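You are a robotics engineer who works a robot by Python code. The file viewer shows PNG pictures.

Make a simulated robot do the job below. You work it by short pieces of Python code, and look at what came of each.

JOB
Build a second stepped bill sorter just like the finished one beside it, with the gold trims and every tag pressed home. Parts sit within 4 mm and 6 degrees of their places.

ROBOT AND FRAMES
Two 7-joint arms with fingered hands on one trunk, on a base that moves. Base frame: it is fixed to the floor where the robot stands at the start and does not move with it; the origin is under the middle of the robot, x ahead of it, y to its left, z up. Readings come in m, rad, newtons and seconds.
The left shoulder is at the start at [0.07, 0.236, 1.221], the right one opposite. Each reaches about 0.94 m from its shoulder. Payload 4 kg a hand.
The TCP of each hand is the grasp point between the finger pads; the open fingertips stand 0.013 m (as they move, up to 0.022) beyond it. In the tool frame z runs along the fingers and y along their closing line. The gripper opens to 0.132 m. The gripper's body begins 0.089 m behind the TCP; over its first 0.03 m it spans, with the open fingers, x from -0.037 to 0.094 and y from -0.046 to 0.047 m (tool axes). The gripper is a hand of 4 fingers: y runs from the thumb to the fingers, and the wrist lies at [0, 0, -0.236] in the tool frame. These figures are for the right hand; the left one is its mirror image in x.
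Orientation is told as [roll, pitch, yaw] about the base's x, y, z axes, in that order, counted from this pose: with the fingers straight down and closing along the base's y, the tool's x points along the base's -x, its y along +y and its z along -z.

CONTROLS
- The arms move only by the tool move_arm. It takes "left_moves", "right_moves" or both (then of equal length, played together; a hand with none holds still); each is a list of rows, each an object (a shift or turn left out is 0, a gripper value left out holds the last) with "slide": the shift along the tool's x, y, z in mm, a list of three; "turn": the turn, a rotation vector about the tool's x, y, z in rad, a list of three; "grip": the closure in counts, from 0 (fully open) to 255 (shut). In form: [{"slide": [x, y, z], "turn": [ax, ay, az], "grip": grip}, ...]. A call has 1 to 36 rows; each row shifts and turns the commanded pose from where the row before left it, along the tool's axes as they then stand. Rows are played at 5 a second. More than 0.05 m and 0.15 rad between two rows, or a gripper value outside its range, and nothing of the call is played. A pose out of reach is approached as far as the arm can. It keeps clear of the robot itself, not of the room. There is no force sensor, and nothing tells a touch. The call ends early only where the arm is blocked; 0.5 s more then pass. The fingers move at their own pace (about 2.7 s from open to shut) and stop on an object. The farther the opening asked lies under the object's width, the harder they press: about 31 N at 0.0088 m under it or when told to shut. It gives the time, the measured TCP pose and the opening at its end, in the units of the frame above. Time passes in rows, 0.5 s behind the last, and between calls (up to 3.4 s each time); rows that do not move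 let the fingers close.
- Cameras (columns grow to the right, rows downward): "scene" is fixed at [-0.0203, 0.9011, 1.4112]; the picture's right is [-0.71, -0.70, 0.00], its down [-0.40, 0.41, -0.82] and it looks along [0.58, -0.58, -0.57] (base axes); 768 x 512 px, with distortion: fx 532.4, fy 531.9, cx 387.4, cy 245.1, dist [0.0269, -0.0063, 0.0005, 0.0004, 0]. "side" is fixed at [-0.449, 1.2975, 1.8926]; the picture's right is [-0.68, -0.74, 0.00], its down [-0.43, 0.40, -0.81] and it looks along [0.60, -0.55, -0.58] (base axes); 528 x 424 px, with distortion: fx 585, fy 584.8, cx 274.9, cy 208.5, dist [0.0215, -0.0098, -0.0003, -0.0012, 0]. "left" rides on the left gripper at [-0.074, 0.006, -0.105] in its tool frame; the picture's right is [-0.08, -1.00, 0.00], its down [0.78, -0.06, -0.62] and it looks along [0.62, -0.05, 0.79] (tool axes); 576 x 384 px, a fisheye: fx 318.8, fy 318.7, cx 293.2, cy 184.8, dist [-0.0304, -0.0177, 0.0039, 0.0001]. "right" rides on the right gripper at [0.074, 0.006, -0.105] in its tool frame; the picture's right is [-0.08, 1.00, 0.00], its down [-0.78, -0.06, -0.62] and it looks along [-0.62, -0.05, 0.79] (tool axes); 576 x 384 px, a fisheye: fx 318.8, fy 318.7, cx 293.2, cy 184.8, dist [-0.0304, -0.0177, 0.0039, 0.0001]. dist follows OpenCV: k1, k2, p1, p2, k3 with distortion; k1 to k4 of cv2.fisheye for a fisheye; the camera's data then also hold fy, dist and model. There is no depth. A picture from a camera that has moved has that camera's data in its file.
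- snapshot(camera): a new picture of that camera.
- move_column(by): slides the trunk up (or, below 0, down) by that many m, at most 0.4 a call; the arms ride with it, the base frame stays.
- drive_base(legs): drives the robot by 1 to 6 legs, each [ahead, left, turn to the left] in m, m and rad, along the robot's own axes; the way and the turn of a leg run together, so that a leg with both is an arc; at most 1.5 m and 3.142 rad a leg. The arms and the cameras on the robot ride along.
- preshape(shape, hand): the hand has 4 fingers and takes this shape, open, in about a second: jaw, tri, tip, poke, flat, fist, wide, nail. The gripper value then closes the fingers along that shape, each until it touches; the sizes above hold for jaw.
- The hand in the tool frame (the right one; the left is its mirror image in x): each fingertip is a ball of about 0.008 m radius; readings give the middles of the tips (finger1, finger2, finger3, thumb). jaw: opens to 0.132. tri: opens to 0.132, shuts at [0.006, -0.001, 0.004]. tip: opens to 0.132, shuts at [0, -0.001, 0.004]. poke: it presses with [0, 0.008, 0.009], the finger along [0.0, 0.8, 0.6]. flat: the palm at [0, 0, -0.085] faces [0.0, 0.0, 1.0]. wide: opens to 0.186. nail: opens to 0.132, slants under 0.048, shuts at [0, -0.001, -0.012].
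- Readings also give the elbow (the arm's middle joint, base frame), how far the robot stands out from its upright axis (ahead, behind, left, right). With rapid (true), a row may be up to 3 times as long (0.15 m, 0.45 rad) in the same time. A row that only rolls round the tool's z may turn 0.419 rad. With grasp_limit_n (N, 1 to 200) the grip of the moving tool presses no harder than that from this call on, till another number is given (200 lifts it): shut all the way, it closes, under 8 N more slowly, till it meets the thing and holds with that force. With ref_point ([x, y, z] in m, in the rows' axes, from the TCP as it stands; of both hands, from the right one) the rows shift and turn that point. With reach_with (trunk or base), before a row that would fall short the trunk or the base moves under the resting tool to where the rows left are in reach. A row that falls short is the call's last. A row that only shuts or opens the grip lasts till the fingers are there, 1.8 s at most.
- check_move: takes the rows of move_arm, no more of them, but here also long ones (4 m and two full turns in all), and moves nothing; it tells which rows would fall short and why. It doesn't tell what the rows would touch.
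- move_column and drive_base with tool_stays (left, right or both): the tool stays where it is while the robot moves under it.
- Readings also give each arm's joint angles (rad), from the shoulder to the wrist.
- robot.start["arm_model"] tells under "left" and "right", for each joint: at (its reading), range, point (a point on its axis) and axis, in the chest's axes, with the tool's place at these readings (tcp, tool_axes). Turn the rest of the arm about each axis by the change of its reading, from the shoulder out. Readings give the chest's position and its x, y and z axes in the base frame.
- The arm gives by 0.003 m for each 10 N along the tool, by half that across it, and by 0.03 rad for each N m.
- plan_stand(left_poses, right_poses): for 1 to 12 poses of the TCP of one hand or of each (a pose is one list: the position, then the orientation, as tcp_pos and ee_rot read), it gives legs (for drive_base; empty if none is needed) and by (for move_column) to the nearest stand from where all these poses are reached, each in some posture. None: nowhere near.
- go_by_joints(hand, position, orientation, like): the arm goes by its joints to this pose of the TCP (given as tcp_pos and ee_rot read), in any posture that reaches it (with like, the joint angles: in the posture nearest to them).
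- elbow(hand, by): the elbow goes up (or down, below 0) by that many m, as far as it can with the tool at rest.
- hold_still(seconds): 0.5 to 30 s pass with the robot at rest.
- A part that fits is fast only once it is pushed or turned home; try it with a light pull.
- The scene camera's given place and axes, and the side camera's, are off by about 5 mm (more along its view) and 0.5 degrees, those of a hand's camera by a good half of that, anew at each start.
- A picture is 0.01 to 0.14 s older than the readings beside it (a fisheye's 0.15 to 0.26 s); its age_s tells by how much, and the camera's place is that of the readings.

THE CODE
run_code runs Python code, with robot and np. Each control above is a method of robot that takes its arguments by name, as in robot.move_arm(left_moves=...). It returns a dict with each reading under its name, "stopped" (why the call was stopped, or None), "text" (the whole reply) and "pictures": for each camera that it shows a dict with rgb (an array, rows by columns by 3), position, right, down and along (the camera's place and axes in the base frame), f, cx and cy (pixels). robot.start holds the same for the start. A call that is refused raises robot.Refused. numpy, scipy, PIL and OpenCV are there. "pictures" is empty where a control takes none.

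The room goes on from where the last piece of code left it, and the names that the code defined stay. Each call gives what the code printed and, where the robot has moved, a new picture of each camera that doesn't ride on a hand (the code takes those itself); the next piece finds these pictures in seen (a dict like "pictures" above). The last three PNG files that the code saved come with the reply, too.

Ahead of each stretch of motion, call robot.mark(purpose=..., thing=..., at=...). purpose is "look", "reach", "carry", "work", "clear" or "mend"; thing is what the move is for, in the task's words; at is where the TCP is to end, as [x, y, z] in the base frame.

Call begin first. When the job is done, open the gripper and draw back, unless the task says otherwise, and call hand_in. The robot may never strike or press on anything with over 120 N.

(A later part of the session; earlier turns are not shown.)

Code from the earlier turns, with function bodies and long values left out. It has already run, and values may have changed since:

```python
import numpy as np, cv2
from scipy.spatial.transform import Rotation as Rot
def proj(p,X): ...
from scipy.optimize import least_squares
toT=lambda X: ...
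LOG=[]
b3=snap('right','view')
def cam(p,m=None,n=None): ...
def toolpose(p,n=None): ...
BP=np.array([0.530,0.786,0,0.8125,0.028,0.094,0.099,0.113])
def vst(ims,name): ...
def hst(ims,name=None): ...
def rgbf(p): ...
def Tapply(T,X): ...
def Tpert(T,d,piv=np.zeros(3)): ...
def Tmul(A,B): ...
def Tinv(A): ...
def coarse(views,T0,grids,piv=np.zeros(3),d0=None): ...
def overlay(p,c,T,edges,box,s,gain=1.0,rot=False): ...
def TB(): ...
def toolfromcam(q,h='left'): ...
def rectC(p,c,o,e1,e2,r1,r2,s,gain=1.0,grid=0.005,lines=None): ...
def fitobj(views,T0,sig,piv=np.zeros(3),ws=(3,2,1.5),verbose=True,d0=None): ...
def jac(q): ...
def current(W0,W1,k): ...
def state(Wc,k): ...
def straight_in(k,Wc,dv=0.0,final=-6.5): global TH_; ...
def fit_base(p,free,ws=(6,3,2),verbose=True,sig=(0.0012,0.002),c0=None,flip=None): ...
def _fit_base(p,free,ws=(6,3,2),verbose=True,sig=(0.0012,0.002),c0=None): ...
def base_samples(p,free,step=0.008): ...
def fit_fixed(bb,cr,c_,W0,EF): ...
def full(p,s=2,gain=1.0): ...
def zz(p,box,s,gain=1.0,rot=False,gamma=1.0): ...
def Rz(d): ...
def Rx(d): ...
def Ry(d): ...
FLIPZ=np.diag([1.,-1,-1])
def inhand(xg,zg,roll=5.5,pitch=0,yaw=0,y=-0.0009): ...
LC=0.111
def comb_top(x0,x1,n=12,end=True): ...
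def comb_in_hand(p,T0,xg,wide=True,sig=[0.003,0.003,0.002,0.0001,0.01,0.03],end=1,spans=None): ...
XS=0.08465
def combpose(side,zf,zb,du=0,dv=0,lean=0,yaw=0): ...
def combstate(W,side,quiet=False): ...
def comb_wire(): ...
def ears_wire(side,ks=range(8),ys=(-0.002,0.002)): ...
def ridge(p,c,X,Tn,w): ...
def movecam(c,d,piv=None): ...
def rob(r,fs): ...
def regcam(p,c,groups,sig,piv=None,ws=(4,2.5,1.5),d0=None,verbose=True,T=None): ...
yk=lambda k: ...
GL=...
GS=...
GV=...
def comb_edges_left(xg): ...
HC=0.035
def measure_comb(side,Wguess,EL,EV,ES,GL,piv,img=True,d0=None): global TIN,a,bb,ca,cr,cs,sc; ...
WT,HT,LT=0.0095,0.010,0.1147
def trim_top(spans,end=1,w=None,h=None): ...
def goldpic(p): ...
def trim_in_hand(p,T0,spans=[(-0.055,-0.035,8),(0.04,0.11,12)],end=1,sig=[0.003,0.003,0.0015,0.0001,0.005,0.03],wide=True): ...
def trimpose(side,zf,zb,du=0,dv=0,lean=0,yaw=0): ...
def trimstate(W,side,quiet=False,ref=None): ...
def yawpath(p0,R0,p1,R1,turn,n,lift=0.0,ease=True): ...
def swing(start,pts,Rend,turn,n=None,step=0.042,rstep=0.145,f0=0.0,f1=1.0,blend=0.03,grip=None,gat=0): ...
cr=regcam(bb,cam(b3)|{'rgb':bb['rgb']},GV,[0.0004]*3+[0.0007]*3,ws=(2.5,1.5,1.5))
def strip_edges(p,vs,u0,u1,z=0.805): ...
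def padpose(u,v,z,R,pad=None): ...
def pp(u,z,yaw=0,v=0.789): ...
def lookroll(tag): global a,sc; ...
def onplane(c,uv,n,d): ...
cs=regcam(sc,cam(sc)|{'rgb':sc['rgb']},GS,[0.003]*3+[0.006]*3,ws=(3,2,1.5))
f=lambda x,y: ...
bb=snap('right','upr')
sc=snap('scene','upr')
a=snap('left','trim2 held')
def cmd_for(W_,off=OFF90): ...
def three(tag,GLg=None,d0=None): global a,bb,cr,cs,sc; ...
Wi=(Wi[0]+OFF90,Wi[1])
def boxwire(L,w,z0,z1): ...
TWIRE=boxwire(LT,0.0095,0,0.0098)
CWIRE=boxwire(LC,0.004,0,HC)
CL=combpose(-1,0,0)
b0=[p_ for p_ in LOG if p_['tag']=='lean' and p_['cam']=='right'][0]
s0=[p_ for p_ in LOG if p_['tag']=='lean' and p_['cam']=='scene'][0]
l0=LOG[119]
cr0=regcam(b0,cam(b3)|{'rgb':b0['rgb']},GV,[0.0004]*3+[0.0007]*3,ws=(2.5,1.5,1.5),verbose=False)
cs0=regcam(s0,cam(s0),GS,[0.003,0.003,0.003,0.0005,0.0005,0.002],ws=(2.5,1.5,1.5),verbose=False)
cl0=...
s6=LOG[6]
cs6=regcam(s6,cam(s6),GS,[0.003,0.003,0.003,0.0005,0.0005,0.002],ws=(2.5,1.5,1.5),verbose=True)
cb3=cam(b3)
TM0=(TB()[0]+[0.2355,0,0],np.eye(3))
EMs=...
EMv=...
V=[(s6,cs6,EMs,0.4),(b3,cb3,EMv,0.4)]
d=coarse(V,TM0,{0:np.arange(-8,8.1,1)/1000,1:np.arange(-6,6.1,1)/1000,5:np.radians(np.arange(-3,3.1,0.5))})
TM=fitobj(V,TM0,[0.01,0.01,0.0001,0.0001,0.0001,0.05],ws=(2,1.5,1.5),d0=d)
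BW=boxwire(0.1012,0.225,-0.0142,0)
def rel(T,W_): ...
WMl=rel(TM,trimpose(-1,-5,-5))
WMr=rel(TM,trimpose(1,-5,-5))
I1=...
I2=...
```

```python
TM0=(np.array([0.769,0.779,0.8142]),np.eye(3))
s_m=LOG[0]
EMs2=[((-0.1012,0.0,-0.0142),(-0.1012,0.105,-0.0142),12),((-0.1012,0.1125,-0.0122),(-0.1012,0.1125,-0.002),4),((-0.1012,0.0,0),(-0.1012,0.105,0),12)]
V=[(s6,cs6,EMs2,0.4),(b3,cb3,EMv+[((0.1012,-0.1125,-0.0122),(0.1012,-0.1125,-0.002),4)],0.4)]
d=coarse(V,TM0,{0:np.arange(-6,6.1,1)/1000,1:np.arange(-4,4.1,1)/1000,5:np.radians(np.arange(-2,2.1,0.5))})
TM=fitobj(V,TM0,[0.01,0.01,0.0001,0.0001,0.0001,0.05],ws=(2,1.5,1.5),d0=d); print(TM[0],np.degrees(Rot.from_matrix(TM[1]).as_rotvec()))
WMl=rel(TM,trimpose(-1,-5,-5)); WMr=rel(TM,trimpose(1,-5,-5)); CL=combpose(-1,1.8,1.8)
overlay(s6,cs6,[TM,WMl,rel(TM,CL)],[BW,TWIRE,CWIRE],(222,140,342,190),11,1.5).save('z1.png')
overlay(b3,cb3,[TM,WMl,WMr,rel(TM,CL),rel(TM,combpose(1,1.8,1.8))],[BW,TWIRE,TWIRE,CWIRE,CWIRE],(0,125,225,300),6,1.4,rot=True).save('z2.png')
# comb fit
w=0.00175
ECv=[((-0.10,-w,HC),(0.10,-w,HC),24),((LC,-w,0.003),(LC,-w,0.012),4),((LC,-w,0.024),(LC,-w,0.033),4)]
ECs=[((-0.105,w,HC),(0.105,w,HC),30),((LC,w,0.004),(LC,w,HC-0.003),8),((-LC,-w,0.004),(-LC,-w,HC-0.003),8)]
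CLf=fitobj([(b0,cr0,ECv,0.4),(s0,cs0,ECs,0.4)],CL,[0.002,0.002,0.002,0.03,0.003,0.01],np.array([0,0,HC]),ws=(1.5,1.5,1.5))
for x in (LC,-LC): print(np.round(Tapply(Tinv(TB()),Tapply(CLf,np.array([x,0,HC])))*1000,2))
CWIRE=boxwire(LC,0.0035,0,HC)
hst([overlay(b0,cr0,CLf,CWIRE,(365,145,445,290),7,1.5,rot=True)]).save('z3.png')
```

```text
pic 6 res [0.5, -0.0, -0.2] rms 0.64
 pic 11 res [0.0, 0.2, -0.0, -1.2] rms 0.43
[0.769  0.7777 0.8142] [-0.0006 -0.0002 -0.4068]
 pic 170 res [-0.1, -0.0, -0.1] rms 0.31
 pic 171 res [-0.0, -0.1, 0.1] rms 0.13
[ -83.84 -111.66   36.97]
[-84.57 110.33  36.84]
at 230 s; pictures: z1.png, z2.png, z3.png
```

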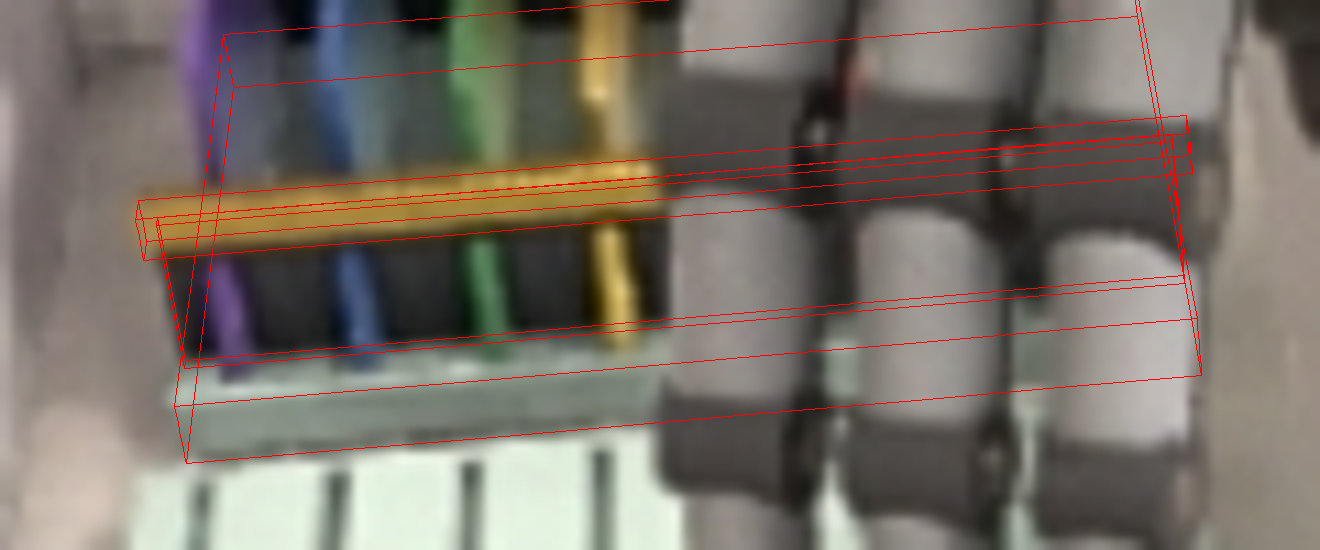

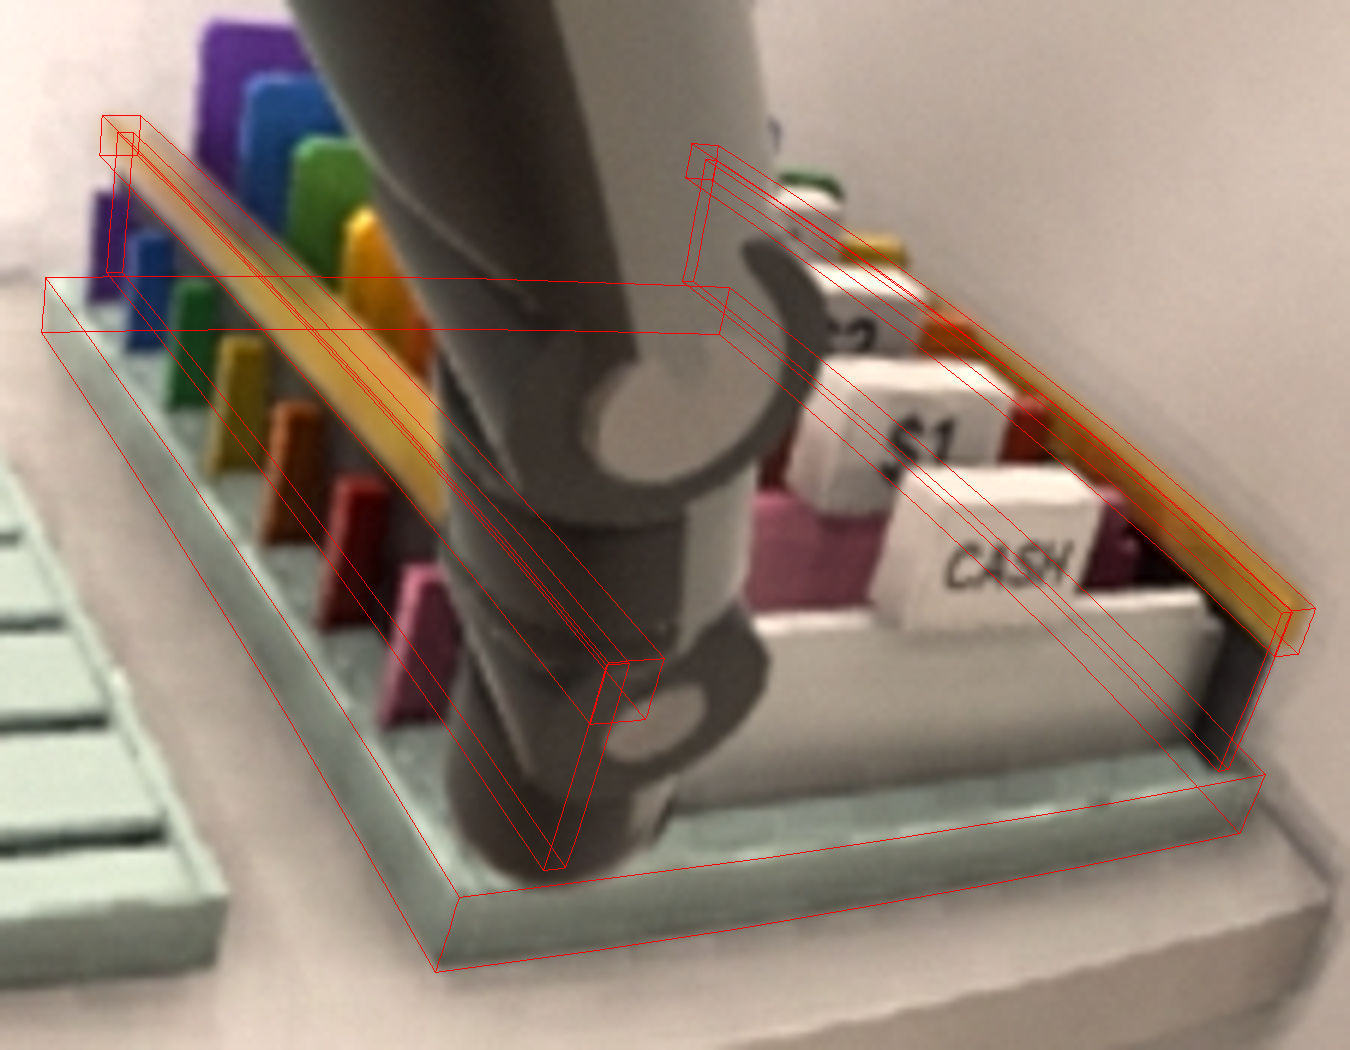

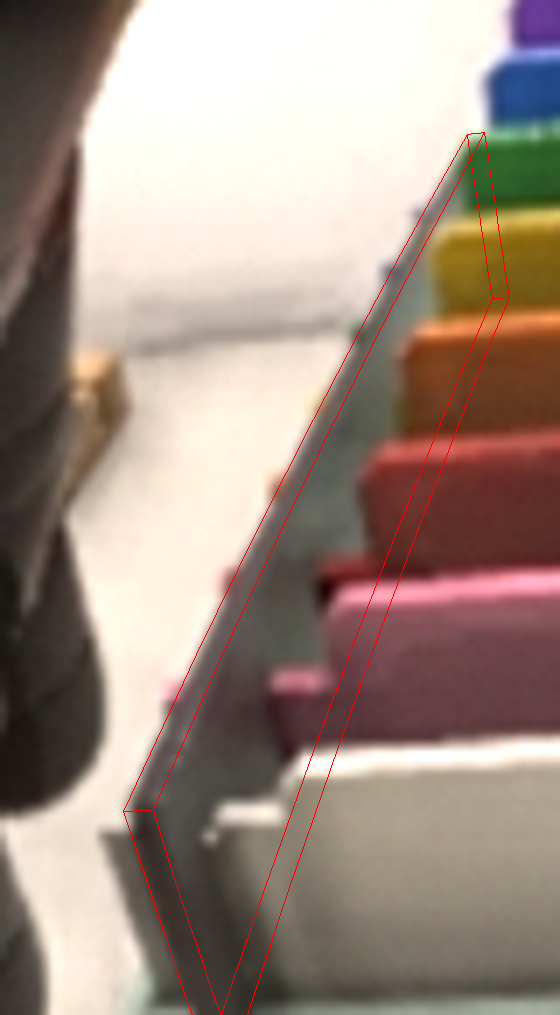

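```python
WT=0.0095; HT=0.0098
def tstate(W,C,side,quiet=False):
    """trim relative to the comb's top; u>0 toward +u, v>0 toward the wall"""
    top=Tmul(C,(np.array([0,0,HC]),np.eye(3))); Rb=Tmul(TB(),(np.zeros(3),np.eye(3)))[1]
    ex=-side*-1*top[1][:,0]; ex=ex*np.sign(ex[1]); eu=np.cross(ex,[0,0,1.]); out={}
    for n,x in (('f',-side),('b',side)):
        q=Tapply(W,np.array([x*LT,0,0]))-Tapply(top,np.array([x*LT,0,0])); out['u'+n]=q@eu*1000; out['v'+n]=q@ex*1000; out['z'+n]=q[2]*1000
    out['lean']=np.degrees(np.arcsin(W[1][0,2]))
    if not quiet: print(' trim:',{k:round(float(x),2) for k,x in out.items()})
    return out
hw=WT/2; ht=HT-0.0003
ETv=[((-0.045,-hw,ht),(0.025,-hw,ht),16),((0.03,-hw,ht),(0.07,-hw,ht),8),((0.072,hw,0),(0.110,hw,0),10),((LT,-0.002,0),(LT,0.004,0),4)]
ETs=[((-0.108,hw,ht),(0.015,hw,ht),30),((-0.108,-hw,0),(0.015,-hw,0),30),((0.097,hw,ht),(0.111,hw,ht),5),((0.097,-hw,0),(0.111,-hw,0),5),((LT,0,0.002),(LT,0,0.008),5),((-LT,0,0.002),(-LT,0,0.008),5)]
V=[(bb,cr,ETv,0.4),(sc,cs,ETs,0.35)]; piv=np.array([0.056,0,0.005])
W0=(Wi[0]+[-0.002,-0.003,0.001],Wi[1])
d=coarse(V,W0,{0:np.arange(-2,2.1,1)/1000,1:np.arange(-2,2.1,1)/1000,2:np.arange(-2,2.1,1)/1000,4:np.radians(np.arange(-1,1.1,0.5))},piv)
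W=fitobj(V,W0,[0.003,0.003,0.003,0.01,0.02,0.008],piv,ws=(1.5,1.5,1.5),d0=d); tstate(W,CLf,-1)
y_=lambda k:(k-3.5)*BP[4]+0.0026
GL2=[([((-0.1012,-0.028,0),(-0.1012,0.012,0),10),((-0.07,y_(1),0),(0.0,y_(1),0),8),((-0.07,y_(2),0),(0.0,y_(2),0),8),((-0.07,y_(3),0),(0.0,y_(3),0),8),((0.02,y_(1),0),(0.075,y_(1),0),8),((0.02,y_(2),0),(0.075,y_(2),0),8),((0.025,-0.1125,0),(0.075,-0.1125,0),8)],'edge',0.6)]
ca=regcam(a,cam(a),GL2,[0.002,0.002,0.0012,0.004,0.004,0.005],piv=toolpose(a)[0]+[0,0,0.1],d0=np.array([0.5,-1.5,1,0,0,0])/1000)
T=Tmul(Tinv(toolfromcam(ca)),W); print('in hand',np.round(Tapply(T,piv)*1000,1),np.round(np.degrees(Rot.from_matrix(FLIPZ@T[1]).as_rotvec()),2))
hst([overlay(bb,cr,[W,CLf],[TWIRE,CWIRE],(375,135,445,290),7,1.4,rot=True),overlay(a,ca,[W,CLf,TB()],[TWIRE,CWIRE,GL2[0][0]],(250,0,500,271),4,1.3)]).save('z1.png')
overlay(sc,cs,[W,CLf],[TWIRE,CWIRE],(218,185,345,230),11,1.5).save('z2.png')
```

```text
pic 183 res [0.0, -1.0, 0.4, -0.2] rms 0.59
 pic 184 res [0.4, -0.4, -0.1, 0.1, 0.5, -0.1] rms 0.47
 trim: {'uf': -1.54, 'vf': -4.48, 'zf': 4.76, 'ub': -5.3, 'vb': -4.59, 'zb': 11.04, 'lean': -11.81}
 cam 182 d [-1.48  0.56  2.52 -0.03 -1.17 -4.74]
     edge [0.0, 0.3, -0.4, -0.5, -0.0, 0.6, None] n 44
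in hand [ 1.5 -2.   7. ] [16.77 -1.39  1.15]
at 230 s; pictures: z1.png, z2.png
```

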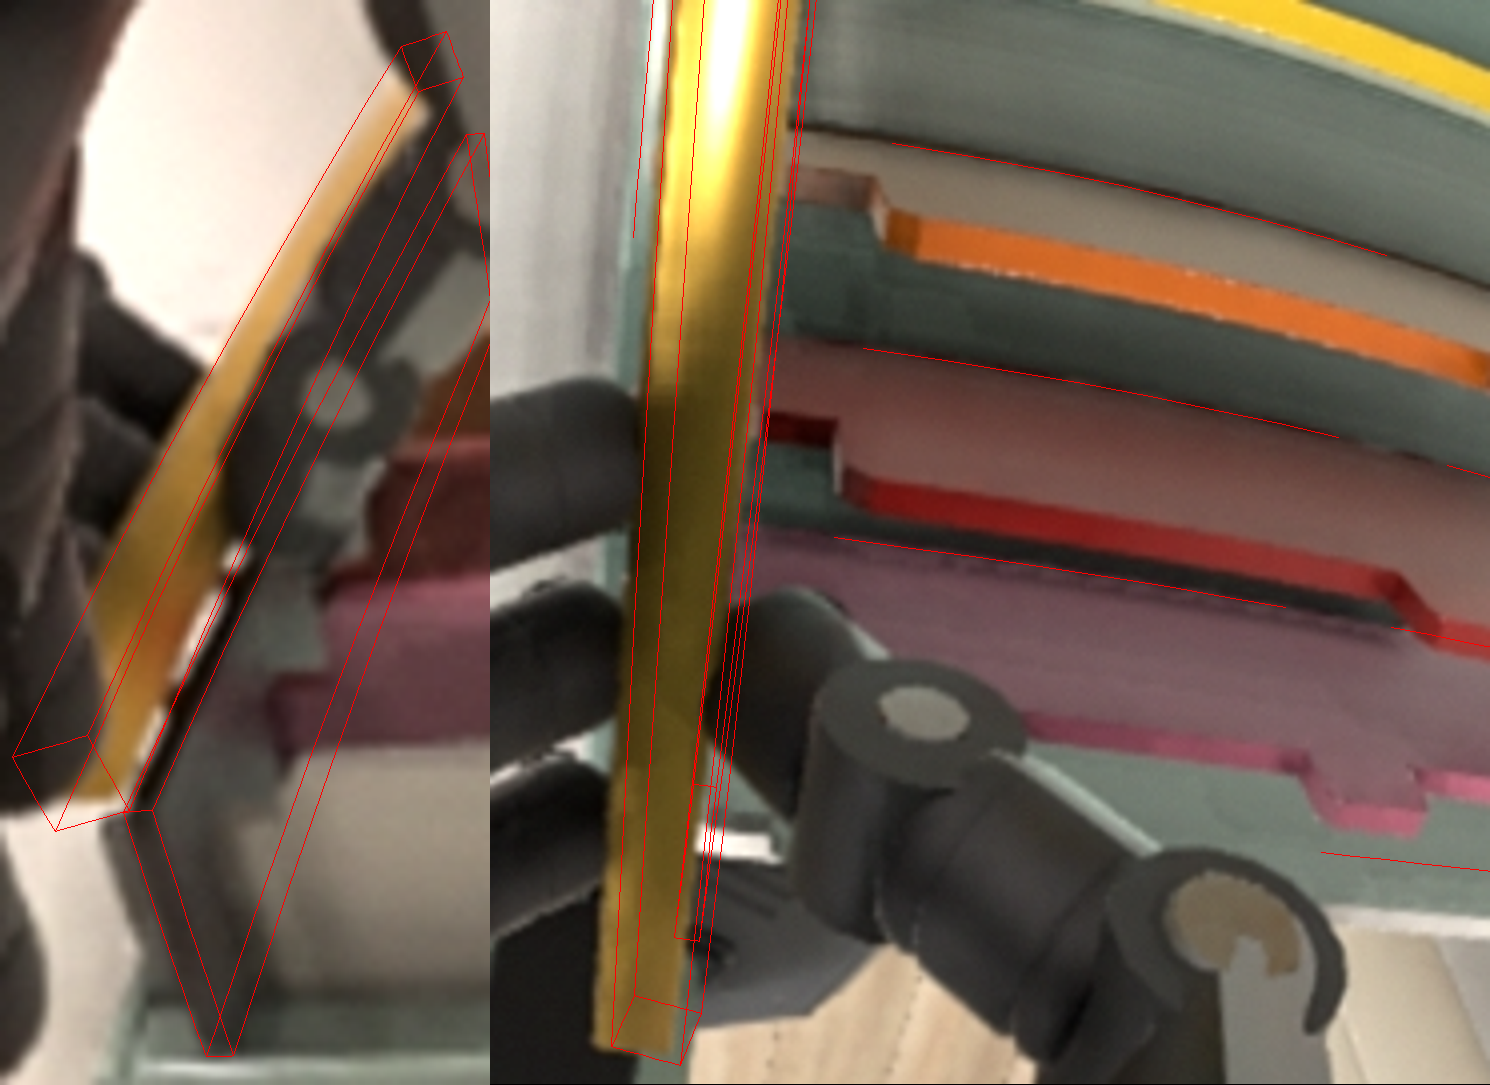

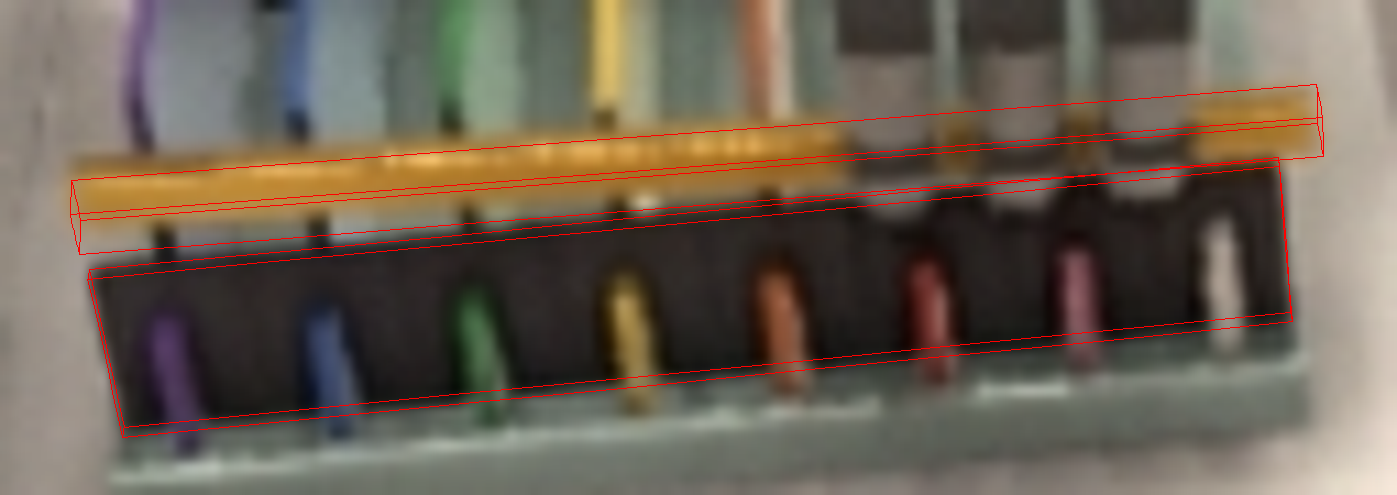

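```python
from scipy.ndimage import map_coordinates, gaussian_filter1d
def chan(p,kind):
    key='_ch_'+kind
    if key not in p:
        f=p['rgb'].astype(float); R_,G_,B_=f[...,0],f[...,1],f[...,2]
        p[key]={'lum':0.3*R_+0.59*G_+0.11*B_,'blue':B_,'red':R_,'gold':(R_+G_)/2-B_,'rg':R_-G_,'sat':f.max(2)-f.min(2),'min':f.min(2)}[kind]
    return p[key]
def poledge(p,c,X,Tn,out,kind,pol,w,along=1.5,ming=2.0):
    """X points, Tn tangents, out: 3D direction; pol=+1: the channel rises along out. Gives pixel points, normals, ok"""
    I=chan(p,kind); uv=proj(c,X); t=proj(c,X+Tn*0.0005)-uv; t/=np.linalg.norm(t,axis=1)[:,None]; nn=np.c_[-t[:,1],t[:,0]]
    nn*=np.sign(((proj(c,X+out*0.001)-uv)*nn).sum(1))[:,None]
    xs=np.arange(-w-2,w+2.01,0.2); off=np.zeros(len(X)); ok=np.ones(len(X),bool); H_,W_=I.shape
    for j in range(len(X)):
        if not(3<uv[j,0]<W_-4 and 3<uv[j,1]<H_-4): ok[j]=False; continue
        pr=np.mean([map_coordinates(I,(uv[j]+s_*t[j]+xs[:,None]*nn[j]).T[::-1],order=1,mode='nearest') for s_ in np.linspace(-along,along,5)],0)
        g=pol*gaussian_filter1d(pr,2.5,order=1)/0.2; m=np.abs(xs)<=w; i=np.where(m)[0][np.argmax((g*np.exp(-0.5*(xs/(1.5*w))**2))[m])]
        if g[i]<ming or not(g[i]>=g[i-2] and g[i]>=g[i+2]): ok[j]=False; continue
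        s_=slice(max(i-7,0),i+8); ww=np.maximum(g[s_]-0.5*g[i],0); off[j]=ww@xs[s_]/ww.sum()
    return uv+nn*off[:,None],nn,ok
def PE(A,B,n,out,kind,pol,sig=0.4,bias=0.0): return dict(X=np.linspace(A,B,n),T=np.tile((np.array(B)-A)/np.linalg.norm(np.array(B)-A),(n,1)),out=np.array(out,float),kind=kind,pol=pol,sig=sig,bias=bias)
def polfit(views,T0,sig,piv=np.zeros(3),ws=(3,2,1.5),verbose=True,camfit=False,cpiv=None,d0=None):
    """views: (picture,camera,[PE]). camfit: the first view's camera is fitted instead of the thing"""
    sig=np.array(sig,float); d=np.zeros(6) if d0 is None else np.array(d0,float)
    def st(d,c): return (T0,movecam(c,d,cpiv)) if camfit else (Tpert(T0,d,piv),c)
    def errs(d,M):
        o=[]
        for (p,c,E),m_ in zip(views,M):
            T,q=st(d,c)
            for e,m in zip(E,m_): o.append((((proj(q,Tapply(T,e['X']))-m[0])*m[1]).sum(1)+e['bias'])[m[2]])
        return o
    Es=[e for v in views for e in v[2]]
    for w in ws:
        M=[]
        for p,c,E in views:
            T,q=st(d,c); M.append([poledge(p,q,Tapply(T,e['X']),e['T']@T[1].T,T[1]@e['out'],e['kind'],e['pol'],w) for e in E])
        f=lambda d: np.concatenate([rob(x/e['sig'],1.5 if w<3 else 4)/np.sqrt(max(len(x)/5,1)) for x,e in zip(errs(d,M),Es)]+[d/sig])
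        sol=least_squares(f,d,x_scale=sig); d=sol.x
    if verbose: print('  res',[(round(float(np.median(x)),1),len(x)) if len(x) else None for x in errs(d,M)],'d',np.round(d*1000,2))
    if camfit: q=movecam(views[0][1],d,cpiv); q['d']=d; return q
    return Tpert(T0,d,piv)
hw=WT/2; ht=HT-0.0002
PTv=[PE((-0.06,-hw,ht),(0.02,-hw,ht),16,(0,-1,1),'blue',1,bias=-0.3),PE((0.035,-hw,ht),(0.065,-hw,ht),8,(0,-1,1),'red',-1,bias=0.3),PE((0.072,hw,0),(0.110,hw,0),12,(0,1,-1),'blue',1,bias=-0.3),PE((LT,-0.001,0),(LT,0.003,0),4,(1,0,-1),'blue',1,bias=-0.3)]
PTs=[PE((-0.108,hw,ht),(-0.05,hw,ht),14,(0,0,1),'gold',-1),PE((-0.108,-hw,0),(-0.05,-hw,0),14,(0,0,-1),'gold',-1),PE((-0.05,hw,ht),(0.012,hw,ht),14,(0,0,1),'gold',-1),PE((-0.05,-hw,0),(0.012,-hw,0),14,(0,0,-1),'gold',-1),
     PE((0.098,hw,ht),(0.110,hw,ht),5,(0,0,1),'gold',-1),PE((0.098,-hw,0),(0.110,-hw,0),5,(0,0,-1),'gold',-1),PE((LT,0,0.002),(LT,0,0.008),5,(1,0,0),'gold',-1),PE((-LT,0,0.002),(-LT,0,0.008),5,(-1,0,0),'gold',-1)]
W=polfit([(bb,cr,PTv),(sc,cs,PTs)],W0,[0.003,0.003,0.003,0.01,0.02,0.012],piv); tstate(W,CLf,-1)
PL2=[PE((-0.1012,-0.028,0),(-0.1012,0.012,0),10,(-1,0,0),'red',1,0.6),PE((-0.1012,-0.058,0),(-0.1012,-0.05,0),3,(-1,0,0),'red',1,0.6),PE((-0.07,y_(1),0),(0.0,y_(1),0),8,(0,1,0),'rg',-1,0.7),PE((-0.07,y_(2),0),(0.0,y_(2),0),8,(0,1,0),'rg',-1,0.7),PE((-0.07,y_(3),0),(0.0,y_(3),0),8,(0,1,0),'rg',-1,0.7),PE((0.02,y_(2),0),(0.075,y_(2),0),8,(0,1,0),'rg',-1,0.7)]
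ca=polfit([(a,cam(a),PL2)],TB(),[0.002,0.002,0.0012,0.004,0.004,0.005],camfit=True,cpiv=toolpose(a)[0]+[0,0,0.1],ws=(5,3,2))
T=Tmul(Tinv(toolfromcam(ca)),W); print('in hand',np.round(Tapply(T,piv)*1000,1),np.round(np.degrees(Rot.from_matrix(FLIPZ@T[1]).as_rotvec()),2))
pw=lambda E:[(e['X'][0],e['X'][-1],1) for e in E]
hst([overlay(bb,cr,[W,CLf],[TWIRE,CWIRE],(375,135,445,290),7,1.4,rot=True),overlay(a,ca,[W,TB()],[TWIRE,pw(PL2)],(250,0,500,271),4,1.3)]).save('z1.png')
overlay(sc,cs,[W,CLf],[TWIRE,CWIRE],(218,185,345,230),11,1.5).save('z2.png')
```

```text
res [(-0.1, 15), (0.1, 8), (0.1, 12), None, (0.3, 13), (0.3, 14), (0.2, 14), (0.2, 14), (0.2, 5), (0.2, 5), (0.2, 5), (0.2, 5)] d [ -0.54   0.12   0.45  -4.28 -15.55  -9.61]
 trim: {'uf': -4.17, 'vf': -3.54, 'zf': 5.11, 'ub': -2.55, 'vb': -3.71, 'zb': 13.63, 'lean': 0.29}
  res [(0.0, 2), None, (-0.3, 8), (0.1, 8), (0.0, 8), (0.0, 7)] d [-0.77 -0.62  1.04 -0.86 -0.03  0.17]
in hand [-0.7 -1.   4.7] [ 4.75 -0.82 -0.6 ]
at 230 s; pictures: z1.png, z2.png
```

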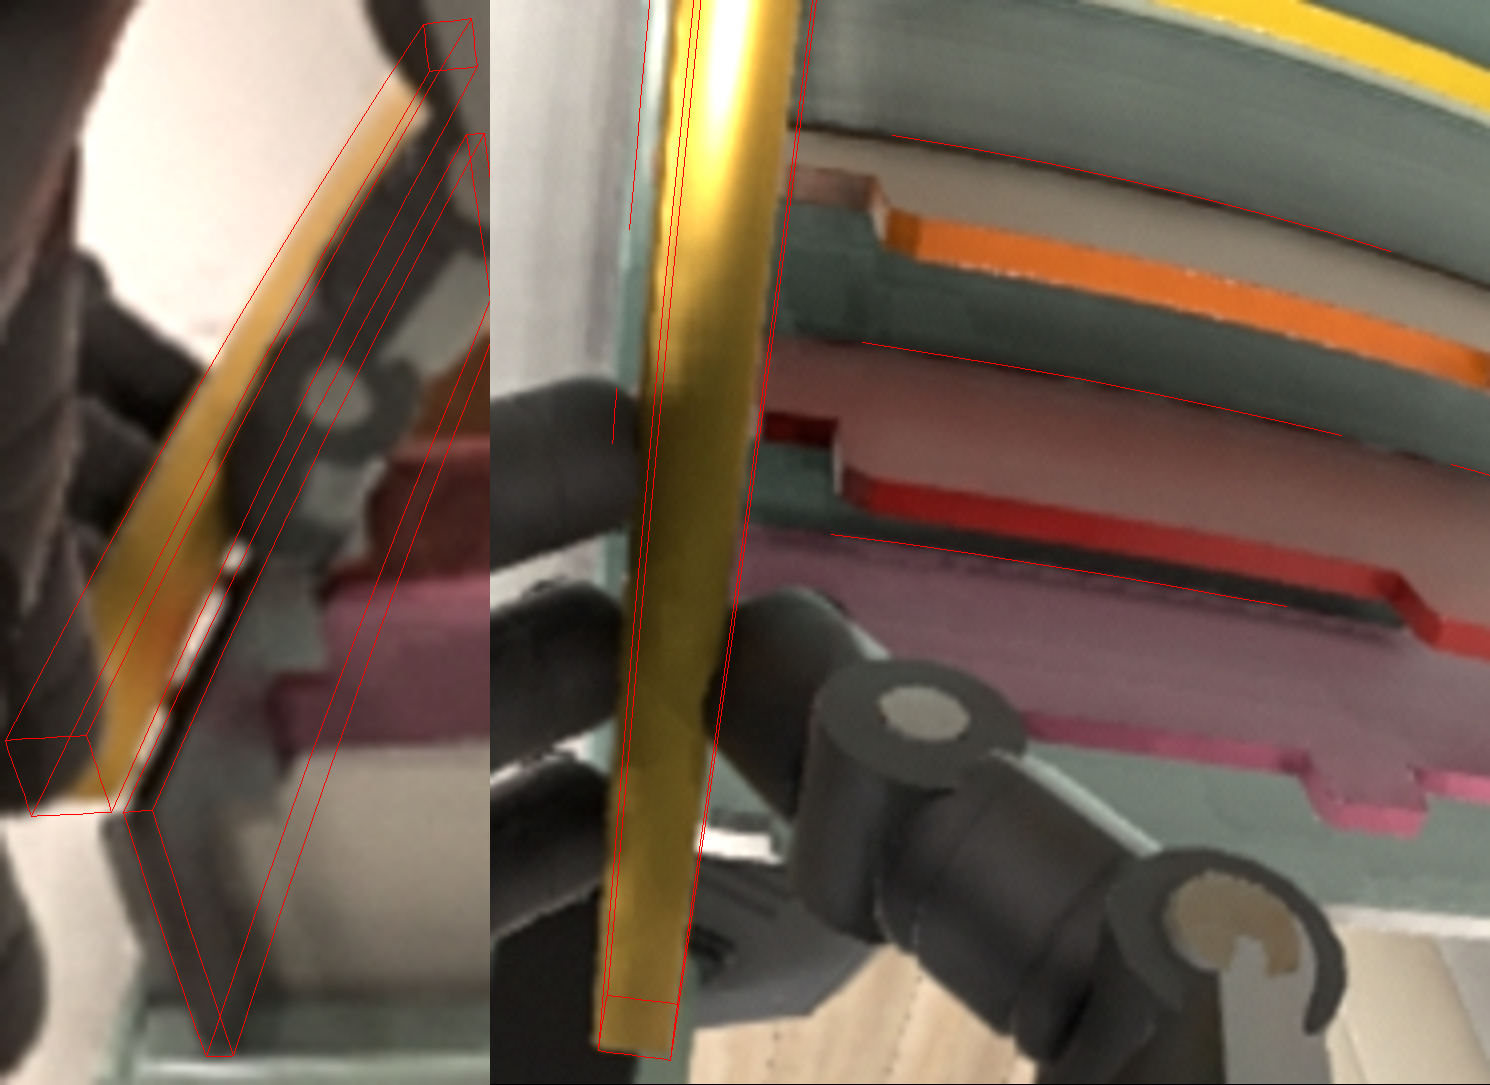

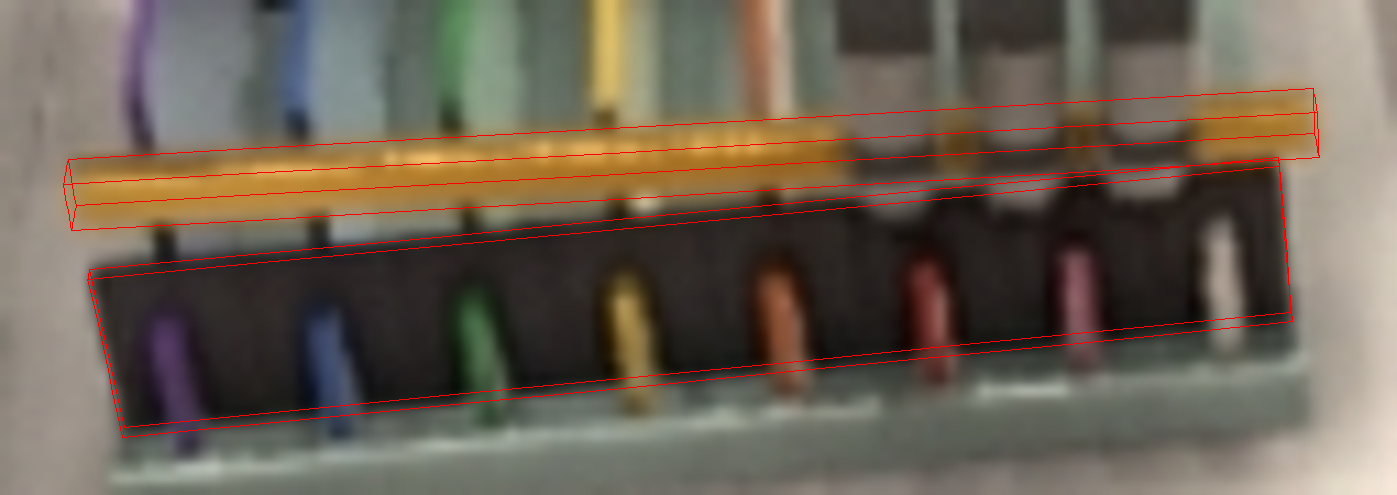

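```python
def rimfeet(ks,y0,y1):
    E=[PE((-0.1012,y0,0),(-0.1012,y1,0),12,(-1,0,0),'rg',1,0.5)]
    for k,kind,pol,xa,xb in ks: E.append(PE((xa,y_(k),0),(xb,y_(k),0),8,(0,1,0),kind,pol,0.7))
    return E
PL2=rimfeet([(1,'rg',-1,-0.07,0),(2,'rg',-1,-0.07,0),(3,'rg',-1,-0.07,0),(2,'rg',-1,0.02,0.075),(3,'rg',-1,0.02,0.075)],-0.045,0.012)
ca=polfit([(a,cam(a),PL2)],TB(),[0.002,0.002,0.0012,0.004,0.004,0.005],camfit=True,cpiv=toolpose(a)[0]+[0,0,0.1],ws=(4,3,2))
PL0=rimfeet([(4,'gold',-1,-0.07,0),(4,'gold',-1,0.02,0.075),(5,'rg',1,-0.07,0),(5,'rg',1,0.02,0.075)],0.012,0.075)+[PE((-0.1012,-0.111,0),(-0.1012,-0.103,0),4,(-1,0,0),'lum',-1,0.5)]
cl0=polfit([(l0,cam(l0),PL0[:-1])],TB(),[0.002,0.002,0.0012,0.004,0.004,0.005],camfit=True,cpiv=toolpose(l0)[0]+[0,0,0.1],ws=(4,3,2))
w=0.00175
PCl=[PE((-0.07,s*w,HC),(-0.02,s*w,HC),12,(0,s,0),'lum',1) for s in(-1,1)]+[PE((0.092,s*w,HC),(0.109,s*w,HC),6,(0,s,0),'lum',1) for s in(-1,1)]
C2=polfit([(l0,cl0,PCl)],CLf,[0.0001,0.003,0.0001,0.0001,0.0001,0.02],np.array([0,0,HC]))
for x in (LC,0,-LC): print(np.round(Tapply(Tinv(TB()),Tapply(C2,np.array([x,0,HC])))*1000,2))
PTl=[PE((-0.004,s*hw,ht),(0.02,s*hw,ht),10,(0,s,0),'gold',-1) for s in(-1,1)]+[PE((0.085,s*hw,ht),(0.112,s*hw,ht),10,(0,s,0),'gold',-1) for s in(-1,1)]+[PE((LT,-0.003,ht),(LT,0.003,ht),4,(1,0,0),'gold',-1)]
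W2=polfit([(a,ca,PTl)],W,[0.003,0.003,0.0001,0.0001,0.0001,0.02],piv); tstate(W2,CLf,-1); tstate(W2,C2,-1)
hst([overlay(l0,cl0,[C2,TB()],[CWIRE,pw(PL0)],(260,0,420,300),3,1.5),overlay(a,ca,[W2,TB()],[TWIRE,pw(PL2)],(250,0,450,271),4,1.3)]).save('z1.png')
```

```text
res [(-0.0, 9), (-0.3, 8), (0.1, 8), (0.1, 8), (0.1, 7), (-0.2, 8)] d [ 0.21 -0.57  1.01 -1.01 -0.08 -0.59]
  res [(-0.1, 9), (0.2, 8), (-0.1, 4), (-0.5, 2), (0.1, 2)] d [ 1.43 -0.42 -0.66 -0.11 -0.41  2.27]
  res [(0.0, 3), None, None, (0.1, 5)] d [-0.    0.3  -0.   -0.   -0.    8.57]
[ -82.58 -111.66   36.98]
[-83.9   -0.66  36.9 ]
[-85.22 110.33  36.83]
  res [(-0.1, 9), (-0.1, 10), (-0.4, 5), (-0.5, 8), (0.0, 4)] d [-0.56  0.2   0.02 -0.   -0.    6.61]
 trim: {'uf': -3.58, 'vf': -2.99, 'zf': 5.15, 'ub': -3.47, 'vb': -3.15, 'zb': 13.68, 'lean': 0.29}
 trim: {'uf': -4.89, 'vf': -2.95, 'zf': 5.14, 'ub': -2.81, 'vb': -3.12, 'zb': 13.69, 'lean': 0.29}
at 230 s; pictures: z1.png
```

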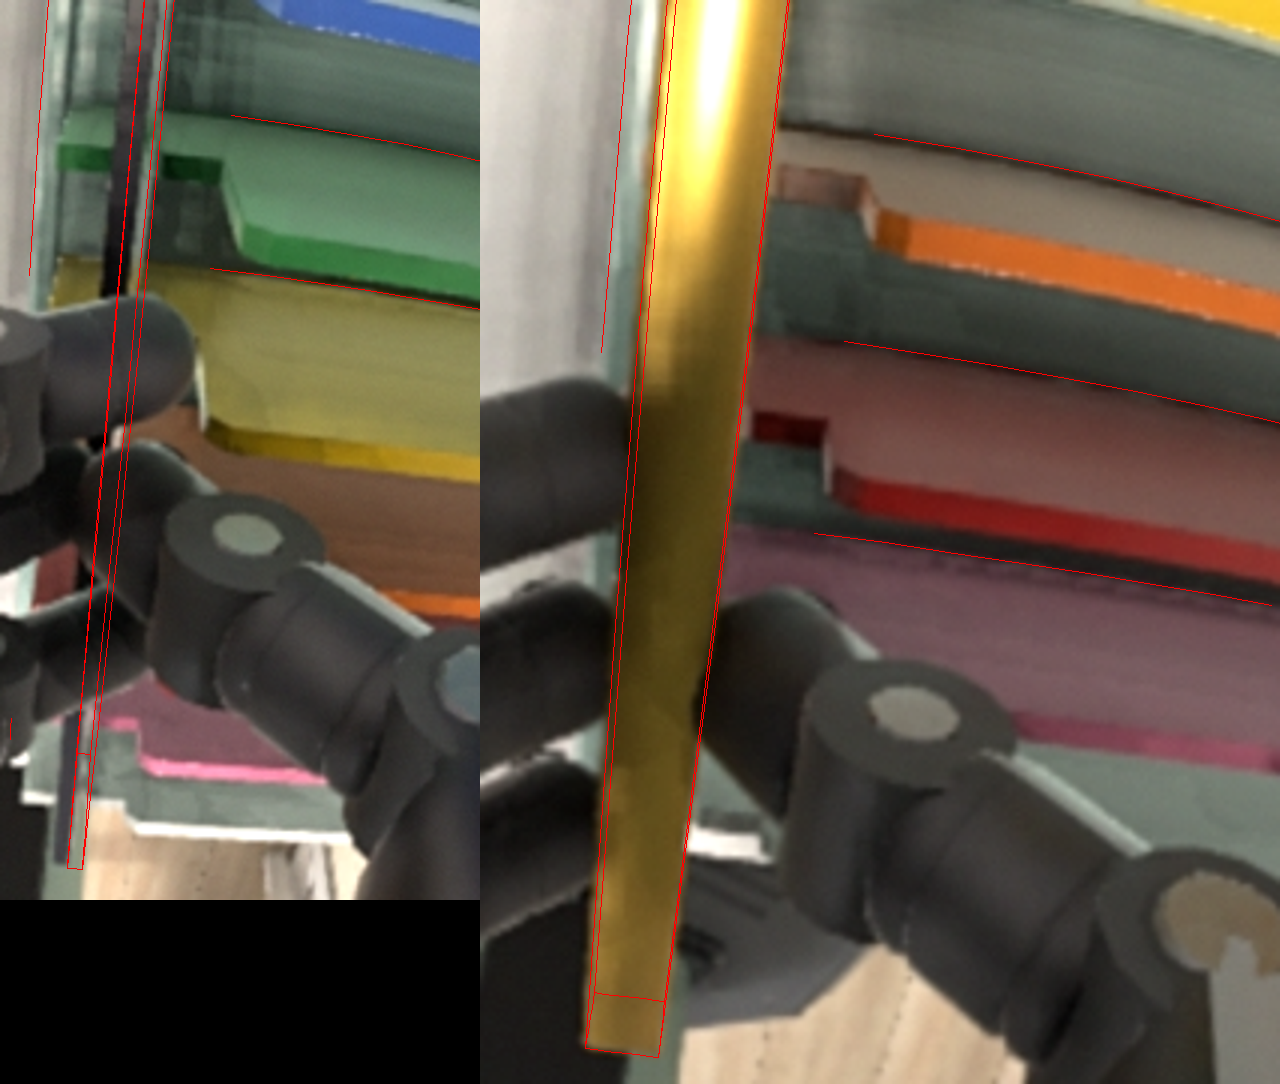

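```python
C2=polfit([(l0,cl0,PCl)],(CLf[0]+[-0.0016,0,0],CLf[1]),[0.0001,0.003,0.0001,0.0001,0.0001,0.02],np.array([0,0,HC]))
for x in (LC,0,-LC): print(np.round(Tapply(Tinv(TB()),Tapply(C2,np.array([x,0,HC])))*1000,2))
tstate(W2,C2,-1); print(Tapply(Tinv(TB()),np.array(cl0['position'])),Tapply(Tinv(TB()),np.array(ca['position'])))
b_=TB()
I1=rectC(l0,cl0,Tapply(b_,np.array([0,0,0.0369])),b_[1][:,0],b_[1][:,1],(-0.11,-0.05),(-0.125,0.075),5000,gain=1.5,grid=0.005)
I2=rectC(a,ca,Tapply(b_,np.array([0,0,0.0369])),b_[1][:,0],b_[1][:,1],(-0.11,-0.05),(-0.125,0.075),5000,gain=1.5,grid=0.005)
I3=rectC(l0,cl0,Tapply(b_,np.array([0,0,0.0])),b_[1][:,0],b_[1][:,1],(-0.11,-0.05),(-0.125,0.075),5000,gain=1.5,grid=0.005)
I4=rectC(a,ca,Tapply(b_,np.array([0,0,0.0])),b_[1][:,0],b_[1][:,1],(-0.11,-0.05),(-0.125,0.075),5000,gain=1.5,grid=0.005)
hst([I1,I2,I3,I4]).save('z1.png')
```

```text
res [(-0.6, 9), (-0.2, 8), (0.2, 6), (0.2, 6)] d [ 0.   -0.58  0.    0.    0.    0.08]
[ -86.01 -111.68   36.97]
[-86.39  -0.68  36.9 ]
[-86.76 110.31  36.83]
 trim: {'uf': -1.4, 'vf': -2.98, 'zf': 5.15, 'ub': -1.28, 'vb': -3.13, 'zb': 13.68, 'lean': 0.29}
[-0.0877  0.0757  0.1568] [-0.0843  0.0069  0.1602]
at 230 s; pictures: z1.png
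```

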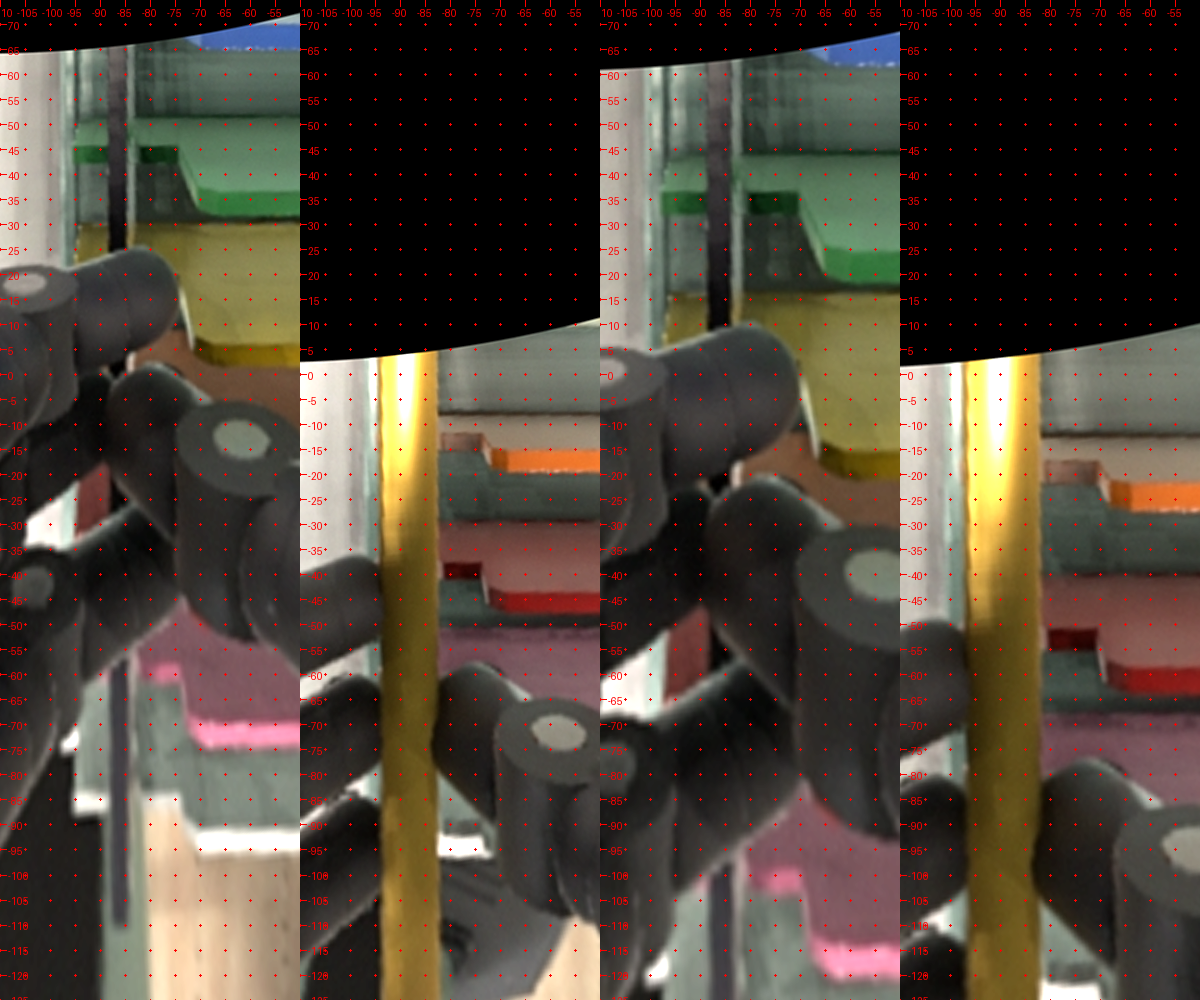

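```python
def regs(b_,s_):
    return (regcam(b_,cam(b3)|{'rgb':b_['rgb']},GV,[0.0004]*3+[0.0007]*3,ws=(2.5,1.5,1.5),verbose=False),regcam(s_,cam(s_),GS,[0.003,0.003,0.003,0.0005,0.0005,0.002],ws=(2.5,1.5,1.5),verbose=False))
PCv=[PE((-0.10,-w,HC),(0.0,-w,HC),16,(0,-1,1),'lum',1,bias=-0.3),PE((0.0,-w,HC),(0.105,-w,HC),20,(0,-1,1),'lum',1,bias=-0.3)]
PCs=[PE((-0.105,w,HC),(0,w,HC),20,(0,0,1),'lum',1,bias=-0.15),PE((0,w,HC),(0.105,w,HC),20,(0,0,1),'lum',1,bias=-0.15),PE((LC,w,0.004),(LC,w,HC-0.003),8,(1,0,0),'lum',1),PE((-LC,-w,0.004),(-LC,-w,HC-0.003),8,(-1,0,0),'lum',1)]
ims=[]
for b_,s_ in ((LOG[113],LOG[114]),(b0,s0)):
    c1,c2=regs(b_,s_); print(np.round(c1['d']*1000,2),np.round(c2['d']*1000,2))
    C_=polfit([(b_,c1,PCv),(s_,c2,PCs)],CLf,[0.002,0.003,0.003,0.0001,0.003,0.02],np.array([0,0,HC]))
    print([np.round(Tapply(Tinv(TB()),Tapply(C_,np.array([x,0,HC])))*1000,2).tolist() for x in (LC,-LC)])
    ims.append(overlay(b_,c1,CLf,CWIRE,(380,165,440,290),8,1.5,rot=True))
CLf2=C_
hst(ims).save('z1.png')
l9=LOG[139]; zz(l9,(0,0,576,384),2).save('z2.png')
```

```text
[ 0.15 -0.14  0.29  0.1   0.16 -0.31] [-0.65 -0.36  1.12 -0.   -0.02 -0.34]
  res [(-0.0, 16), (0.0, 20), (-0.0, 2), (0.0, 12), (0.0, 8), (0.0, 8)] d [ 0.1  -1.81  0.53  0.    0.32 -3.24]
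[[-86.0, -111.77, 37.46], [-86.02, 110.23, 37.4]]
[-0.11 -0.17  0.31  0.1   0.28 -0.11] [-0.67 -0.17  1.23  0.02 -0.01 -0.39]
  res [(0.0, 14), (0.1, 20), (-0.0, 20), (0.0, 19), (-0.0, 8), (-0.1, 8)] d [ 0.04 -0.1   0.39 -0.    0.29  0.12]
[[-83.93, -111.7, 37.32], [-84.69, 110.3, 37.25]]
at 230 s; pictures: z1.png, z2.png
```

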